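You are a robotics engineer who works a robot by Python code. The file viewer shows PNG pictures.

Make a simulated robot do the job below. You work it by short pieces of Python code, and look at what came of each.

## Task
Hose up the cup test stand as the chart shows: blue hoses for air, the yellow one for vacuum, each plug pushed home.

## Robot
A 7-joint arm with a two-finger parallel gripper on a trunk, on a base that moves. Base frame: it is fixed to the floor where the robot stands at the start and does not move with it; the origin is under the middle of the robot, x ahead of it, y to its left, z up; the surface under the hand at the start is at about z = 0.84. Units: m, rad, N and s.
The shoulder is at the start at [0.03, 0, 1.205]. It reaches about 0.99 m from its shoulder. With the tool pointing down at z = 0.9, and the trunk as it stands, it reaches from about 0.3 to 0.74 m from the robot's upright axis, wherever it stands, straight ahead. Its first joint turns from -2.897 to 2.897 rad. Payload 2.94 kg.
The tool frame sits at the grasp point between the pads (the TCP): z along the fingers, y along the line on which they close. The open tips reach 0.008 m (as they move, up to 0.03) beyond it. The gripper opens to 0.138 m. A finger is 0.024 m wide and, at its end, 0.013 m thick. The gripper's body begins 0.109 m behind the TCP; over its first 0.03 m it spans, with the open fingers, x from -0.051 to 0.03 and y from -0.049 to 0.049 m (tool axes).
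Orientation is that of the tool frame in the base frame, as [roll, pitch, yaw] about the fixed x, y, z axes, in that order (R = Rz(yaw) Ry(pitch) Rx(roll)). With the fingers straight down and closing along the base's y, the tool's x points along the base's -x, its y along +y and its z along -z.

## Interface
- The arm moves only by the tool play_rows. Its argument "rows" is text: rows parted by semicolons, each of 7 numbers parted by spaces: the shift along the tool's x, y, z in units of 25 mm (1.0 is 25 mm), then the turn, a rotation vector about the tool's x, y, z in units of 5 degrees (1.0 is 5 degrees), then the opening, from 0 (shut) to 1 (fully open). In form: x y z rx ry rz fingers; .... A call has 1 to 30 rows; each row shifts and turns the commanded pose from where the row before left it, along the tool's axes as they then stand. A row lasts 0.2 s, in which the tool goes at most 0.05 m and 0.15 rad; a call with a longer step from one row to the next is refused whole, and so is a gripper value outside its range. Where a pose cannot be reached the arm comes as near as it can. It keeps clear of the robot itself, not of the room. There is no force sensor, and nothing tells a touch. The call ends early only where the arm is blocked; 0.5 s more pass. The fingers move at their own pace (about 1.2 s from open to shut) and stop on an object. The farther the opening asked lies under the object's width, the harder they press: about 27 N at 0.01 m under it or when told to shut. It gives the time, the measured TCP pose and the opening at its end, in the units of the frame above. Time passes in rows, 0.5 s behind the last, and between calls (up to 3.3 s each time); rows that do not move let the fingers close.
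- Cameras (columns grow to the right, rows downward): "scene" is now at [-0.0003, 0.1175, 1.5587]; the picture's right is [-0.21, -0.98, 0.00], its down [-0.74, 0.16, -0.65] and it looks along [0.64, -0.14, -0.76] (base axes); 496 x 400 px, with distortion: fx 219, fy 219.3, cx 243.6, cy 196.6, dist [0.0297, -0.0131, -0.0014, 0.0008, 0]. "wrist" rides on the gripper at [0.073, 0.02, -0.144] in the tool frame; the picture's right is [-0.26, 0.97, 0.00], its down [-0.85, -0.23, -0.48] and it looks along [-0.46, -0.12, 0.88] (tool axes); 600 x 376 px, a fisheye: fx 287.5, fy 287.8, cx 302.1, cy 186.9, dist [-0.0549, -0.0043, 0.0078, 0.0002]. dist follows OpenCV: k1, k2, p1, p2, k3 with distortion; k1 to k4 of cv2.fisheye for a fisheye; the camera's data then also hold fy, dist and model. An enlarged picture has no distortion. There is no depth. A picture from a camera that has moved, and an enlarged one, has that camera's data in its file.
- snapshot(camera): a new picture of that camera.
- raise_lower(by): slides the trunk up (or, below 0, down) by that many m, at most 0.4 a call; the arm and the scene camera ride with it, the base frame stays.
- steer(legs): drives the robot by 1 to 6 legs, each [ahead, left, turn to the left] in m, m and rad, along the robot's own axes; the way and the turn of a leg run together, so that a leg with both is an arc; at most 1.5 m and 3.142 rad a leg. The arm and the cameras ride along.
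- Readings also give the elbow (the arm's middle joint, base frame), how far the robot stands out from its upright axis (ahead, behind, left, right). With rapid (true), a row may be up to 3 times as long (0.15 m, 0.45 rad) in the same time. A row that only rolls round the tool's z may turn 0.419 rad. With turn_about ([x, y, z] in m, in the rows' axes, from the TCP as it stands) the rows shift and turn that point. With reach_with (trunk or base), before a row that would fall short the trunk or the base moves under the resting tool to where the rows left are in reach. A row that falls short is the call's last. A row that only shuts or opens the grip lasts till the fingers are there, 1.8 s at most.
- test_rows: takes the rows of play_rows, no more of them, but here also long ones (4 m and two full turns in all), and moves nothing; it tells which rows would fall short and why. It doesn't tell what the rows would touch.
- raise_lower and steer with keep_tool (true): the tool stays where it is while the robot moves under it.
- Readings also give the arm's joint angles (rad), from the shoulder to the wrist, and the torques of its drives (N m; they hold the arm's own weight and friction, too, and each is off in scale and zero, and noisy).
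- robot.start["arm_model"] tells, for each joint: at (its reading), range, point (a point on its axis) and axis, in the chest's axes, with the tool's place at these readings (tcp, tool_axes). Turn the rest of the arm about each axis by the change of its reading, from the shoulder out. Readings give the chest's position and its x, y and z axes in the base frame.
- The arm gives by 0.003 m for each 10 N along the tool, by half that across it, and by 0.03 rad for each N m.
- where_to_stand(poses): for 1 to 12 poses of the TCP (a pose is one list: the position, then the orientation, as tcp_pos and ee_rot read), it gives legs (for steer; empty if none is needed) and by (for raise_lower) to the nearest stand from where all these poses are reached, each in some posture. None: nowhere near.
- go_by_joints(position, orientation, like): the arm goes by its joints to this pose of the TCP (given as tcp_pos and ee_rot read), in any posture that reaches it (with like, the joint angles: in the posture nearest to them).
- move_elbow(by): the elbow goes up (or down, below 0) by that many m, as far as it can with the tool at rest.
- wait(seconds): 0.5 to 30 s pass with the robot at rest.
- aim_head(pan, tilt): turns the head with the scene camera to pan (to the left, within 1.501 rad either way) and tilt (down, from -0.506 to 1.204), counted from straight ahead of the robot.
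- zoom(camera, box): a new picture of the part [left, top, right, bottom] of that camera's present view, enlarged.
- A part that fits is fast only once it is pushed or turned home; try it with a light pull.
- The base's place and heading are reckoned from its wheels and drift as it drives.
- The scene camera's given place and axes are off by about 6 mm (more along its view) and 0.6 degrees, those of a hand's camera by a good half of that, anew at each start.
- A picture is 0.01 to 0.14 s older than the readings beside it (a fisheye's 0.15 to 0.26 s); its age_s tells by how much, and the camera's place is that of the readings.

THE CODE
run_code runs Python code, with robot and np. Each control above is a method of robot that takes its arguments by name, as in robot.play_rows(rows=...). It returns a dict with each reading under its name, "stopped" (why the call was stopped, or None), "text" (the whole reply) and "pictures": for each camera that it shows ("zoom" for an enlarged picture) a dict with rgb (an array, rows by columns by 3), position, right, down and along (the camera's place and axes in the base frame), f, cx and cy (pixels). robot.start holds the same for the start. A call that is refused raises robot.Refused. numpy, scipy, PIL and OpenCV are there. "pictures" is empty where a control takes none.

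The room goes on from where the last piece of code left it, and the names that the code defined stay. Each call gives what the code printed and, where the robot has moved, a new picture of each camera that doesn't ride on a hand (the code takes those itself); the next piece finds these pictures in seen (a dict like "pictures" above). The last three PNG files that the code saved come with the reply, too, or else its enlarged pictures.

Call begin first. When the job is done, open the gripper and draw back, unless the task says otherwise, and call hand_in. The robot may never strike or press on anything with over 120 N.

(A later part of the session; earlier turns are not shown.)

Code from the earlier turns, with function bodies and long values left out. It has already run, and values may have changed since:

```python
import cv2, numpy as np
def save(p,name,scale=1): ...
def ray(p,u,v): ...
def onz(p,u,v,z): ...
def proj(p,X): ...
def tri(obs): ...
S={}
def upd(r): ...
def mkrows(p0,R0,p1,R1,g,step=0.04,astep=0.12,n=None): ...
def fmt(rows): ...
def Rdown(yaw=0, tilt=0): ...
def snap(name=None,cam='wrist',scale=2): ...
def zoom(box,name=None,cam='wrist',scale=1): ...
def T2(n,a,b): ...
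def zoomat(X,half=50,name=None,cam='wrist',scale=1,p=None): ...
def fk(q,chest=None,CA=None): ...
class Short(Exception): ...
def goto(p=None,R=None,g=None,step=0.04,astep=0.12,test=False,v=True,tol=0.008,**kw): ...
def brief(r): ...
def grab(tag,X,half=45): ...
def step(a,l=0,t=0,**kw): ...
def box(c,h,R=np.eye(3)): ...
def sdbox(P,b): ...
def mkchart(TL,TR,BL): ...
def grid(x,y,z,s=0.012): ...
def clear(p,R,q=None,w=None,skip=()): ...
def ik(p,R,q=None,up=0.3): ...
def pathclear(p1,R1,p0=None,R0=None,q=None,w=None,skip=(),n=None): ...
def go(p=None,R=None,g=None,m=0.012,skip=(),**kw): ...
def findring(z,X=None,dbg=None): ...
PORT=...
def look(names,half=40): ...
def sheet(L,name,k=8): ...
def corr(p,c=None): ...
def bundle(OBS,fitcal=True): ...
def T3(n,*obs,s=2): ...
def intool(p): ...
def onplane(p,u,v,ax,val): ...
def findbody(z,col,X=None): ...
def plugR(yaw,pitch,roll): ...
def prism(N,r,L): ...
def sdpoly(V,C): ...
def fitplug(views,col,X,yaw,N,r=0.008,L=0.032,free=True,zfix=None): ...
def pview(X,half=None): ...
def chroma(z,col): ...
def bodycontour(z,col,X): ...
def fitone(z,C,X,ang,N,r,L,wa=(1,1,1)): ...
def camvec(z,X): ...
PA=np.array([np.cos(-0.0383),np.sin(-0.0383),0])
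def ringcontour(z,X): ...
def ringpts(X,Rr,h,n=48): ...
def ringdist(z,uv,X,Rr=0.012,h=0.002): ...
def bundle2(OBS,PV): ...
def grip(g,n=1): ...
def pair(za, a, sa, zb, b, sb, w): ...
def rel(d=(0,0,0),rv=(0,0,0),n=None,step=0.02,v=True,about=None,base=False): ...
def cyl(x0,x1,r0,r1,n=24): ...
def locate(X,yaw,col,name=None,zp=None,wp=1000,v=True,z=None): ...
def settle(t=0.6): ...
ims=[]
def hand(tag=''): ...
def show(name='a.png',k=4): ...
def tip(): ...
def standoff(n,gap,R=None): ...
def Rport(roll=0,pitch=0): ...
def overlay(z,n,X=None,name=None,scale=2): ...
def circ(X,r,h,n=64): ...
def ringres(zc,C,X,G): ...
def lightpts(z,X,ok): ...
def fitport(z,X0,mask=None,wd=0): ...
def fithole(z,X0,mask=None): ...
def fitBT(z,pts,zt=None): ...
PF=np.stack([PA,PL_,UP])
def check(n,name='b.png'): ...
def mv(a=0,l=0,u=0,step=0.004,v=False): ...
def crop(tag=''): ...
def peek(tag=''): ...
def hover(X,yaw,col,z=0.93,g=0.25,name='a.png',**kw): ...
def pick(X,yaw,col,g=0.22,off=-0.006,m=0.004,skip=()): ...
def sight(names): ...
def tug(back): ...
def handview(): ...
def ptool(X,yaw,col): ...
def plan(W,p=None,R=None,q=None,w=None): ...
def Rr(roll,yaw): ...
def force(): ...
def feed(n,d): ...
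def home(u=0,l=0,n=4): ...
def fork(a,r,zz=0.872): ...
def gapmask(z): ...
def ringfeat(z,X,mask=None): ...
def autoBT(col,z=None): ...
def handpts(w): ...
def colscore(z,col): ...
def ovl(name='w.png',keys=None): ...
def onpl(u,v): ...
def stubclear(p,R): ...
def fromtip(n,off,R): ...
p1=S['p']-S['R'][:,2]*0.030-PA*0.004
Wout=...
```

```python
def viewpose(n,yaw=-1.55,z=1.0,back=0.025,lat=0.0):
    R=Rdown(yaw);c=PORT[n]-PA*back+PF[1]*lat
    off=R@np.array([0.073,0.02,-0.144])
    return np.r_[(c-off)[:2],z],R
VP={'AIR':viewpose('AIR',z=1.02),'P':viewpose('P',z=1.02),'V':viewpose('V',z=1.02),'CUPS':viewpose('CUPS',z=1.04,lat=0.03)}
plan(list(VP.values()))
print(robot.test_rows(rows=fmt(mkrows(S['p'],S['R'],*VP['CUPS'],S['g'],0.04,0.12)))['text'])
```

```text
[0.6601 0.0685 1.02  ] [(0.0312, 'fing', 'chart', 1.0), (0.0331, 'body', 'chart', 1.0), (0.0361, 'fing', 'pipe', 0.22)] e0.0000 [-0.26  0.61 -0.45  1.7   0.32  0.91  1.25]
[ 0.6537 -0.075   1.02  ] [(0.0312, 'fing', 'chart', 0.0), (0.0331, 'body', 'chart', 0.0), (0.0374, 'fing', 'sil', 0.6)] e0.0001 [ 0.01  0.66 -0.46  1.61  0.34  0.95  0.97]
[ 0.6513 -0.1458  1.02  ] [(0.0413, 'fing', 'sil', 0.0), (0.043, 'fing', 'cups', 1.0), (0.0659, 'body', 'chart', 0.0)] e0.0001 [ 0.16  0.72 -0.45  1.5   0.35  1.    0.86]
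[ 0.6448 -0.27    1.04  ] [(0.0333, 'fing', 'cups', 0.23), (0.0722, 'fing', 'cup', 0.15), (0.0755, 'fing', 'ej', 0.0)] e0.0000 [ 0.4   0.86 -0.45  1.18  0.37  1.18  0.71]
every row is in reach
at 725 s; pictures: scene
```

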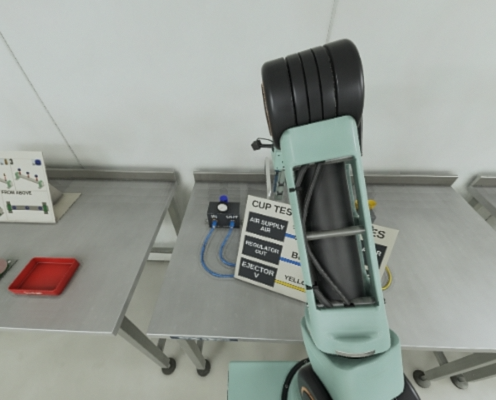

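```python
RECT={}
def rect(n,k=12):
    z=zoomat(PORT[n]-PA*0.018,40);zc=corr(z)
    a=np.arange(-45*k,10*k)/k/1000;l=np.arange(15*k,-15*k,-1)/k/1000
    A,L_=np.meshgrid(a,l);P=PORT[n]+A.reshape(-1,1)*PF[0]+L_.reshape(-1,1)*PF[1]
    uv=proj(zc,P).astype(np.float32).reshape(*A.shape,2)
    im=cv2.remap(z['rgb'],uv[...,0],uv[...,1],cv2.INTER_CUBIC);RECT[n]=(im.copy(),zc)
    for m in range(-45,10): cv2.line(im,((m+45)*k,0),((m+45)*k,14 if m%5==0 else 6),(255,0,0),1)
    cv2.putText(im,n,(5,350),0,0.8,(255,0,0),2)
    print(n,'cam rel',np.round(PF@(zc['position']-PORT[n]),3))
    return im
out=[]
for n,(p,R) in VP.items():
    go(p,R,m=0.02,step=0.025,v=False);settle();out.append(rect(n))
save(np.vstack([np.hstack(out[:2]),np.hstack(out[2:])]),'a.png',1)
w=snap('w.png')
```

```text
AIR cam rel [-0.024 -0.001  0.284]
P cam rel [-0.024 -0.004  0.279]
V cam rel [-0.026 -0.002  0.28 ]
CUPS cam rel [-0.028  0.028  0.301]
at 733 s; pictures: scene, a.png, w.png
```

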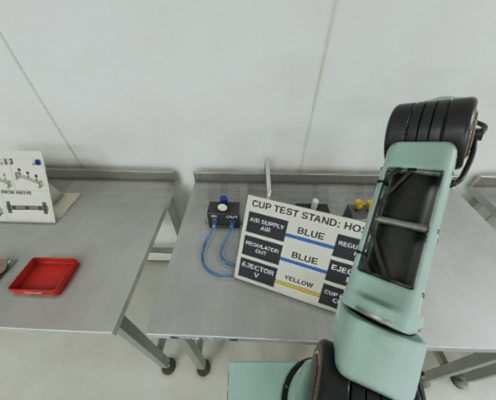

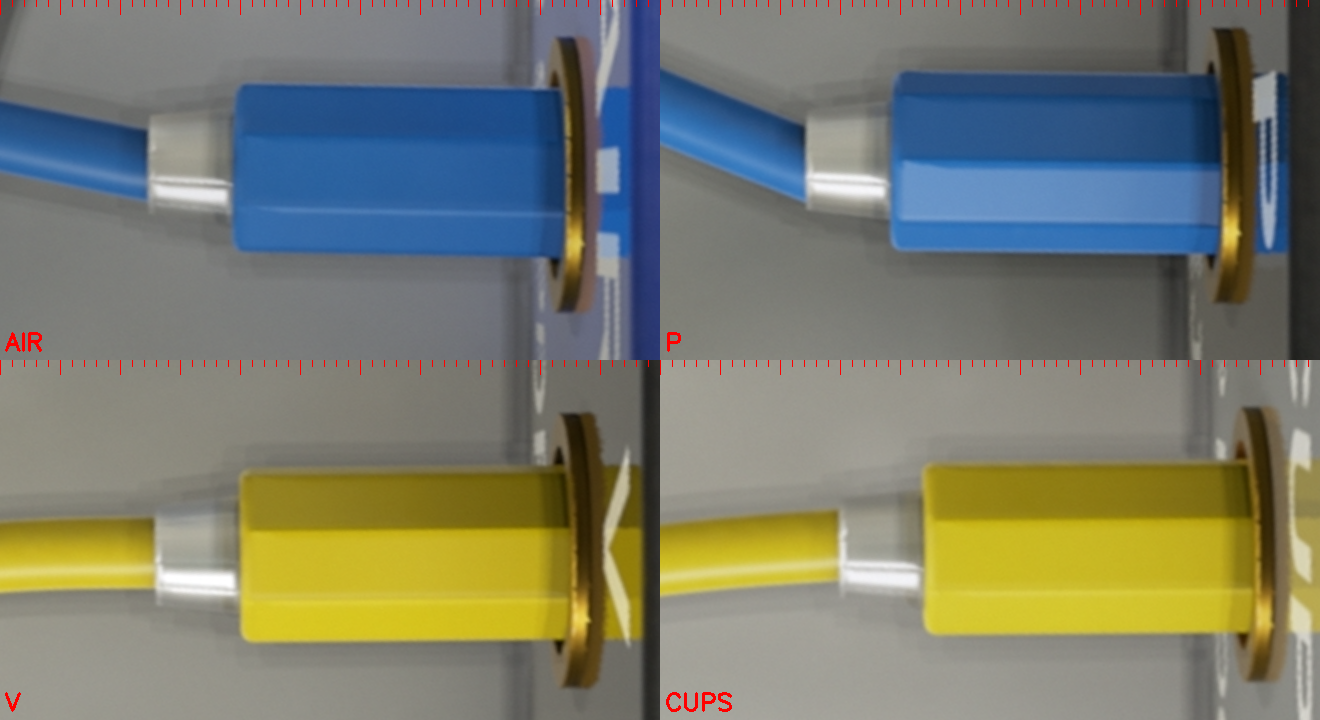

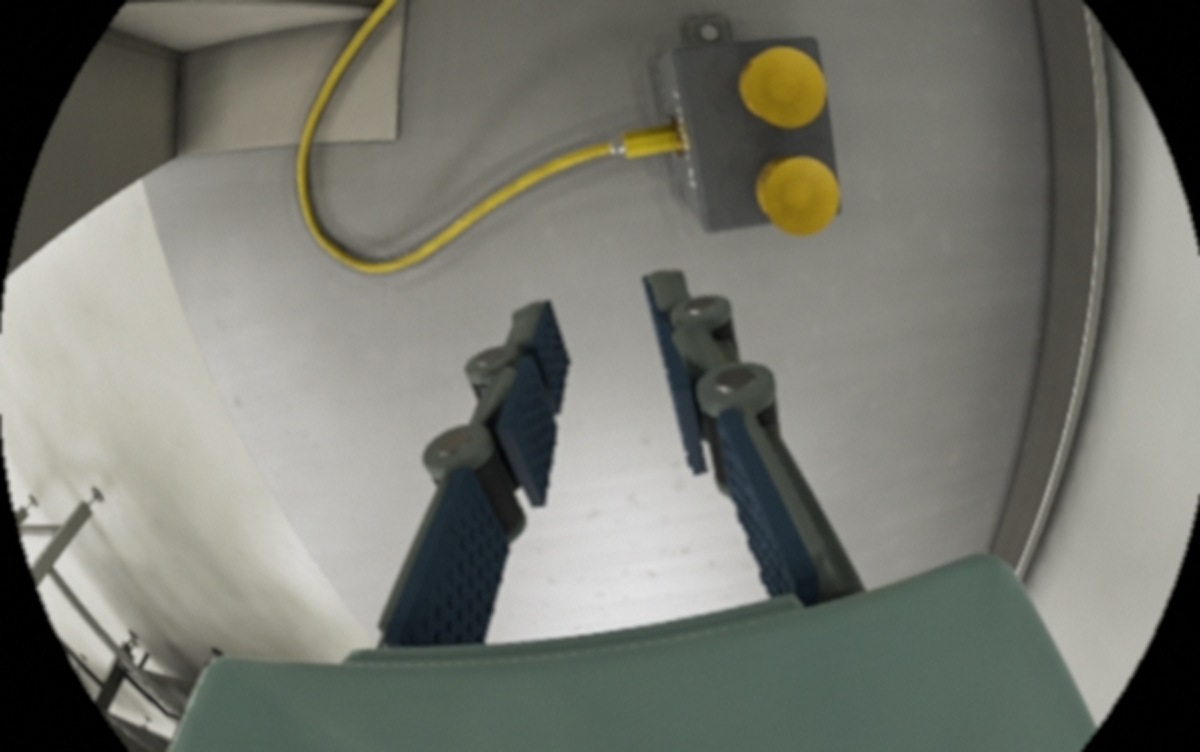

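```python
Wm=[((0.66,-0.20,1.10),Rdown(-1.55)),((0.69,0.0,1.16),Rdown(-1.55)),((0.69,0.21,1.16),Rdown(-1.55)),((0.675,0.30,1.14),Rdown(-1.55))]
vin=viewpose('IN',z=1.04,lat=0.03,back=0.028)
plan(Wm+[vin])
```

```text
[ 0.66 -0.2   1.1 ] [(0.0501, 'fing', 'cups', 0.0), (0.0916, 'fing', 'cup', 0.0), (0.1256, 'fing', 'chart', 1.0)] e0.0001 [ 0.25  0.72 -0.49  1.26  0.33  1.24  0.82]
[0.69 0.   1.16] [(0.0982, 'fing', 'cups', 0.0), (0.0997, 'fing', 'chart', 1.0), (0.125, 'fing', 'sil', 0.5)] e0.0001 [-0.13  0.55 -0.49  1.36  0.26  1.29  1.2 ]
[0.69 0.21 1.16] [(0.0396, 'fing', 'chart', 1.0), (0.1129, 'fing', 'gus', 0.68), (0.115, 'fing', 'pipe2', 0.59)] e0.0001 [-0.48  0.55 -0.43  1.34  0.23  1.3   1.6 ]
[0.675 0.3   1.14 ] [(0.0329, 'fing', 'chart', 0.3), (0.12, 'fing', 'gus', 0.0), (0.1264, 'fing', 'pipe2', 0.0)] e0.0001 [-0.62  0.6  -0.4   1.33  0.23  1.27  1.77]
[0.6647 0.3154 1.04  ] [(0.0402, 'fing', 'gauge', 1.0), (0.067, 'body', 'chart', 1.0), (0.0691, 'fing', 'chart', 0.36)] e0.0000 [-0.64  0.68 -0.37  1.48  0.27  1.03  1.76]
at 733 s; pictures: none, as the robot has not moved
```

```python
for p,R in Wm: go(p,R,m=0.02,step=0.03,v=False)
go(*vin,m=0.02,step=0.025);settle()
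out=[rect('IN'),rect('OUT')]
save(np.hstack(out),'a.png',1)
w=snap('w.png')
```

```text
t 740.5 p [0.6656 0.3169 1.038 ] rot [ 3.139 -0.004  1.589] w 0.0299 elb [0.3528, 0.24, 1.4645] q [-0.641, 0.688, -0.374, 1.475, 0.278, 1.026, 1.763] 
IN cam rel [-0.027  0.03   0.301]
OUT cam rel [-0.027  0.102  0.301]
at 741 s; pictures: scene, a.png, w.png
```

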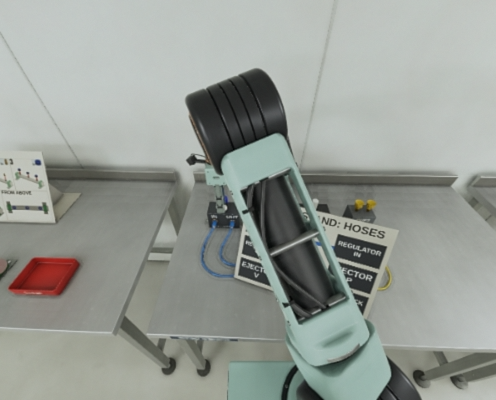

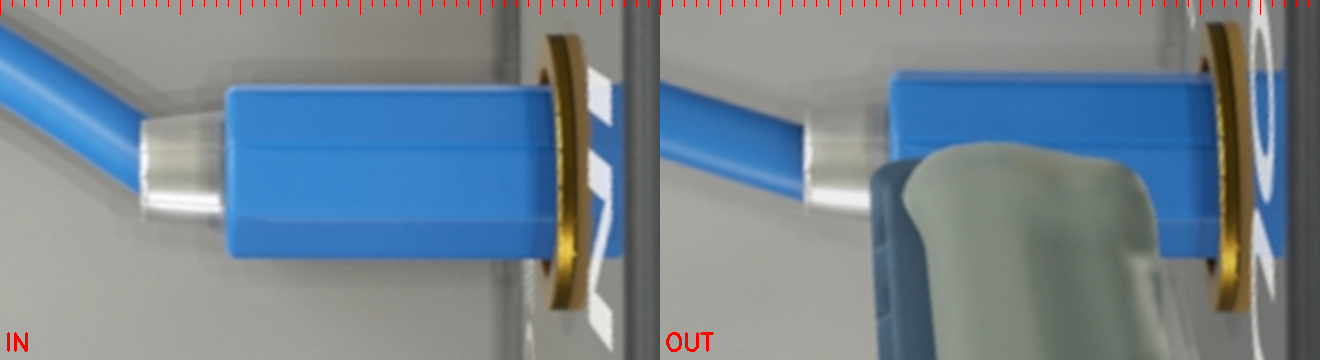

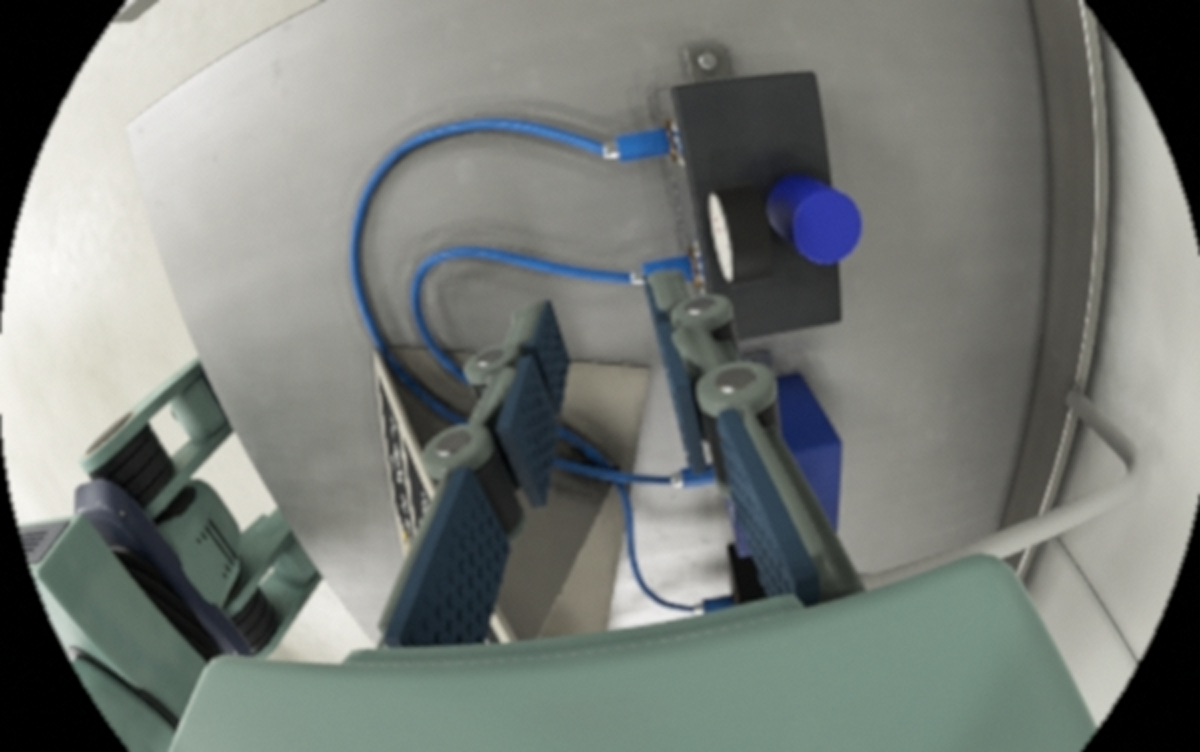

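```python
go((0.65,0.36,1.14),Rdown(-1.3),m=0.02,step=0.03,v=False)
go((0.50,0.46,1.18),Rdown(-0.2),m=0.02,step=0.035,v=False)
grip(1.0)
step(-0.10,0)
go((0.25,0.55,1.18),Rdown(0.5),m=0.02,step=0.035)
robot.wait(seconds=3)
zoom([170,140,430,340],'a.png','scene')
snap('s.png','scene')
```

```text
dt 1.4 [0.0193, 0.0884, 0.01] None
t 749.4 p [0.2503 0.5532 1.1809] rot [-3.138  0.    -2.638] w 0.138 elb [0.1243, 0.2351, 1.5314] q [-1.04, 0.36, 0.143, 1.534, -0.056, 1.251, 0.696]
at 752 s; pictures: scene, a.png, s.png
```

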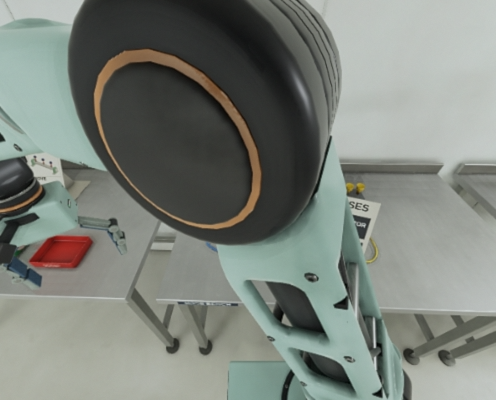

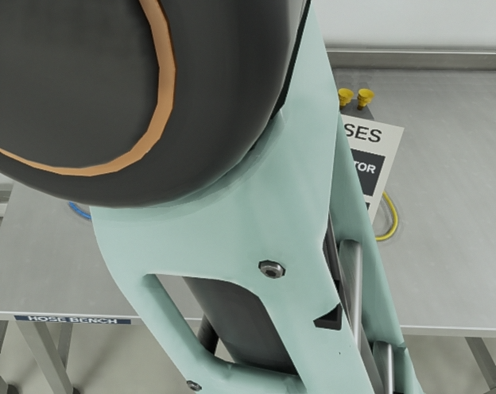

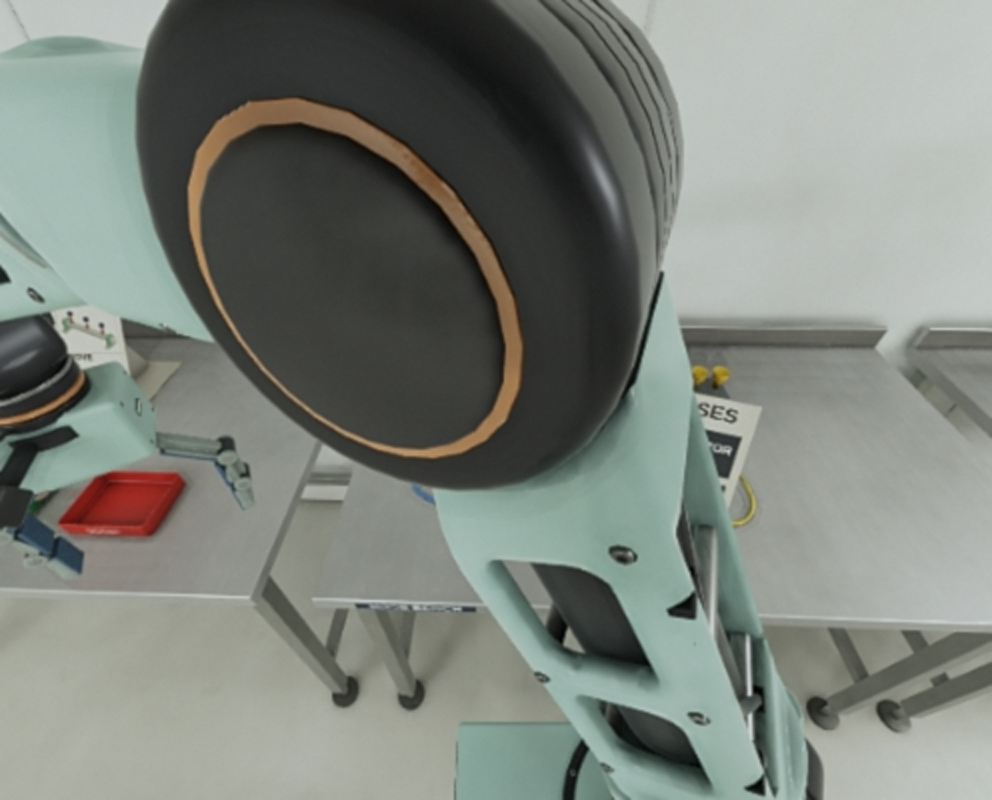

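```python
Wz=[((0.38,0.33,1.2),Rdown(0.1)),((0.40,0.0,1.22),Rdown(-0.2)),((0.30,-0.32,1.2),Rdown(-0.6))]
plan(Wz)
for p,R in Wz: go(p,R,m=0.05,step=0.04,v=False)
settle();brief(S['r'])
zoom([190,150,410,330],'a.png','scene',2)
```

```text
[0.38 0.33 1.2 ] [(0.219, 'fing', 'gus', 1.0), (0.2338, 'fing', 'chart', 1.0), (0.3, 'body', 'chart', 1.0)] e0.0000 [-0.7   0.09 -0.1   1.84  0.01  1.22  0.51]
[0.4  0.   1.22] [(0.1505, 'fing', 'chart', 1.0), (0.2018, 'fing', 'gus', 0.76), (0.2462, 'body', 'chart', 1.0)] e0.0000 [-0.3  -0.04 -0.55  1.92 -0.02  1.26 -0.04]
[ 0.3  -0.32  1.2 ] [(0.1364, 'fing', 'chart', 0.68), (0.2164, 'fing', 'gus', 0.0), (0.2344, 'body', 'chart', 0.59)] e0.0000 [ 0.38  0.42 -0.88  1.55  0.33  1.32 -0.69]
t 759.9 p [ 0.3021 -0.3193  1.1995] rot [ 3.14  -0.001  2.54 ] w 0.138 elb [0.1969, 0.01, 1.5265] q [0.374, 0.419, -0.888, 1.559, 0.333, 1.325, -0.689]
at 760 s; pictures: scene, a.png
```

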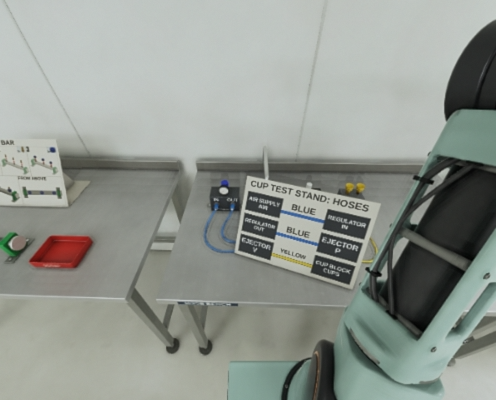

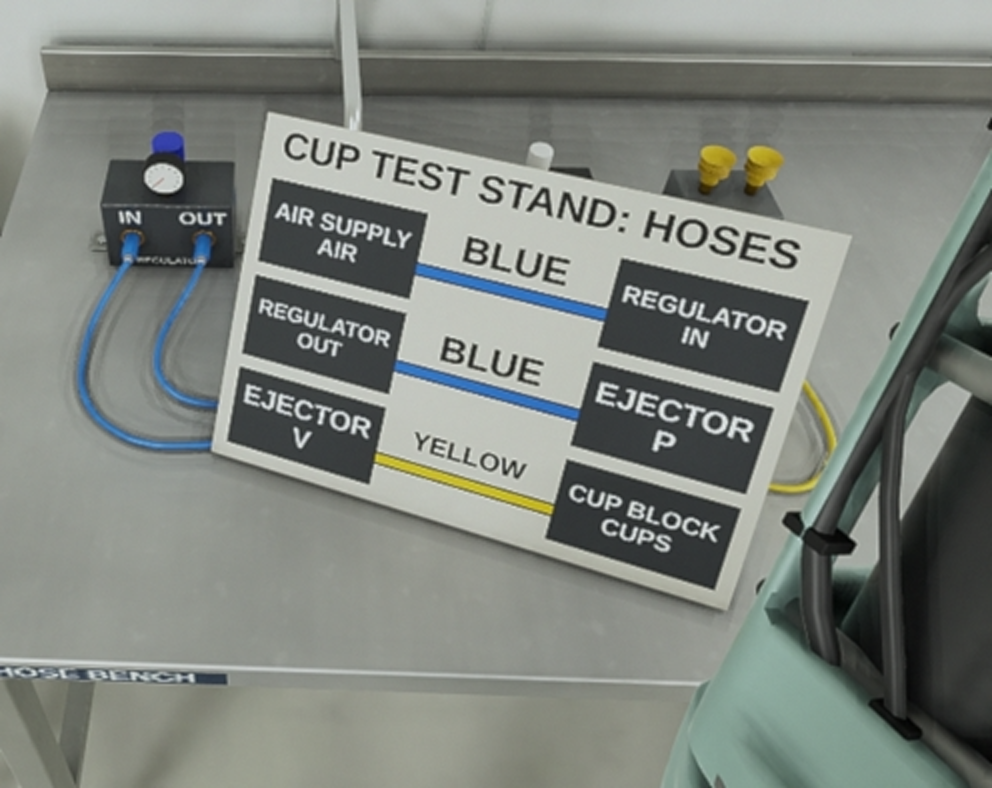

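Request:
hand_in()

```text
Handed in.
```

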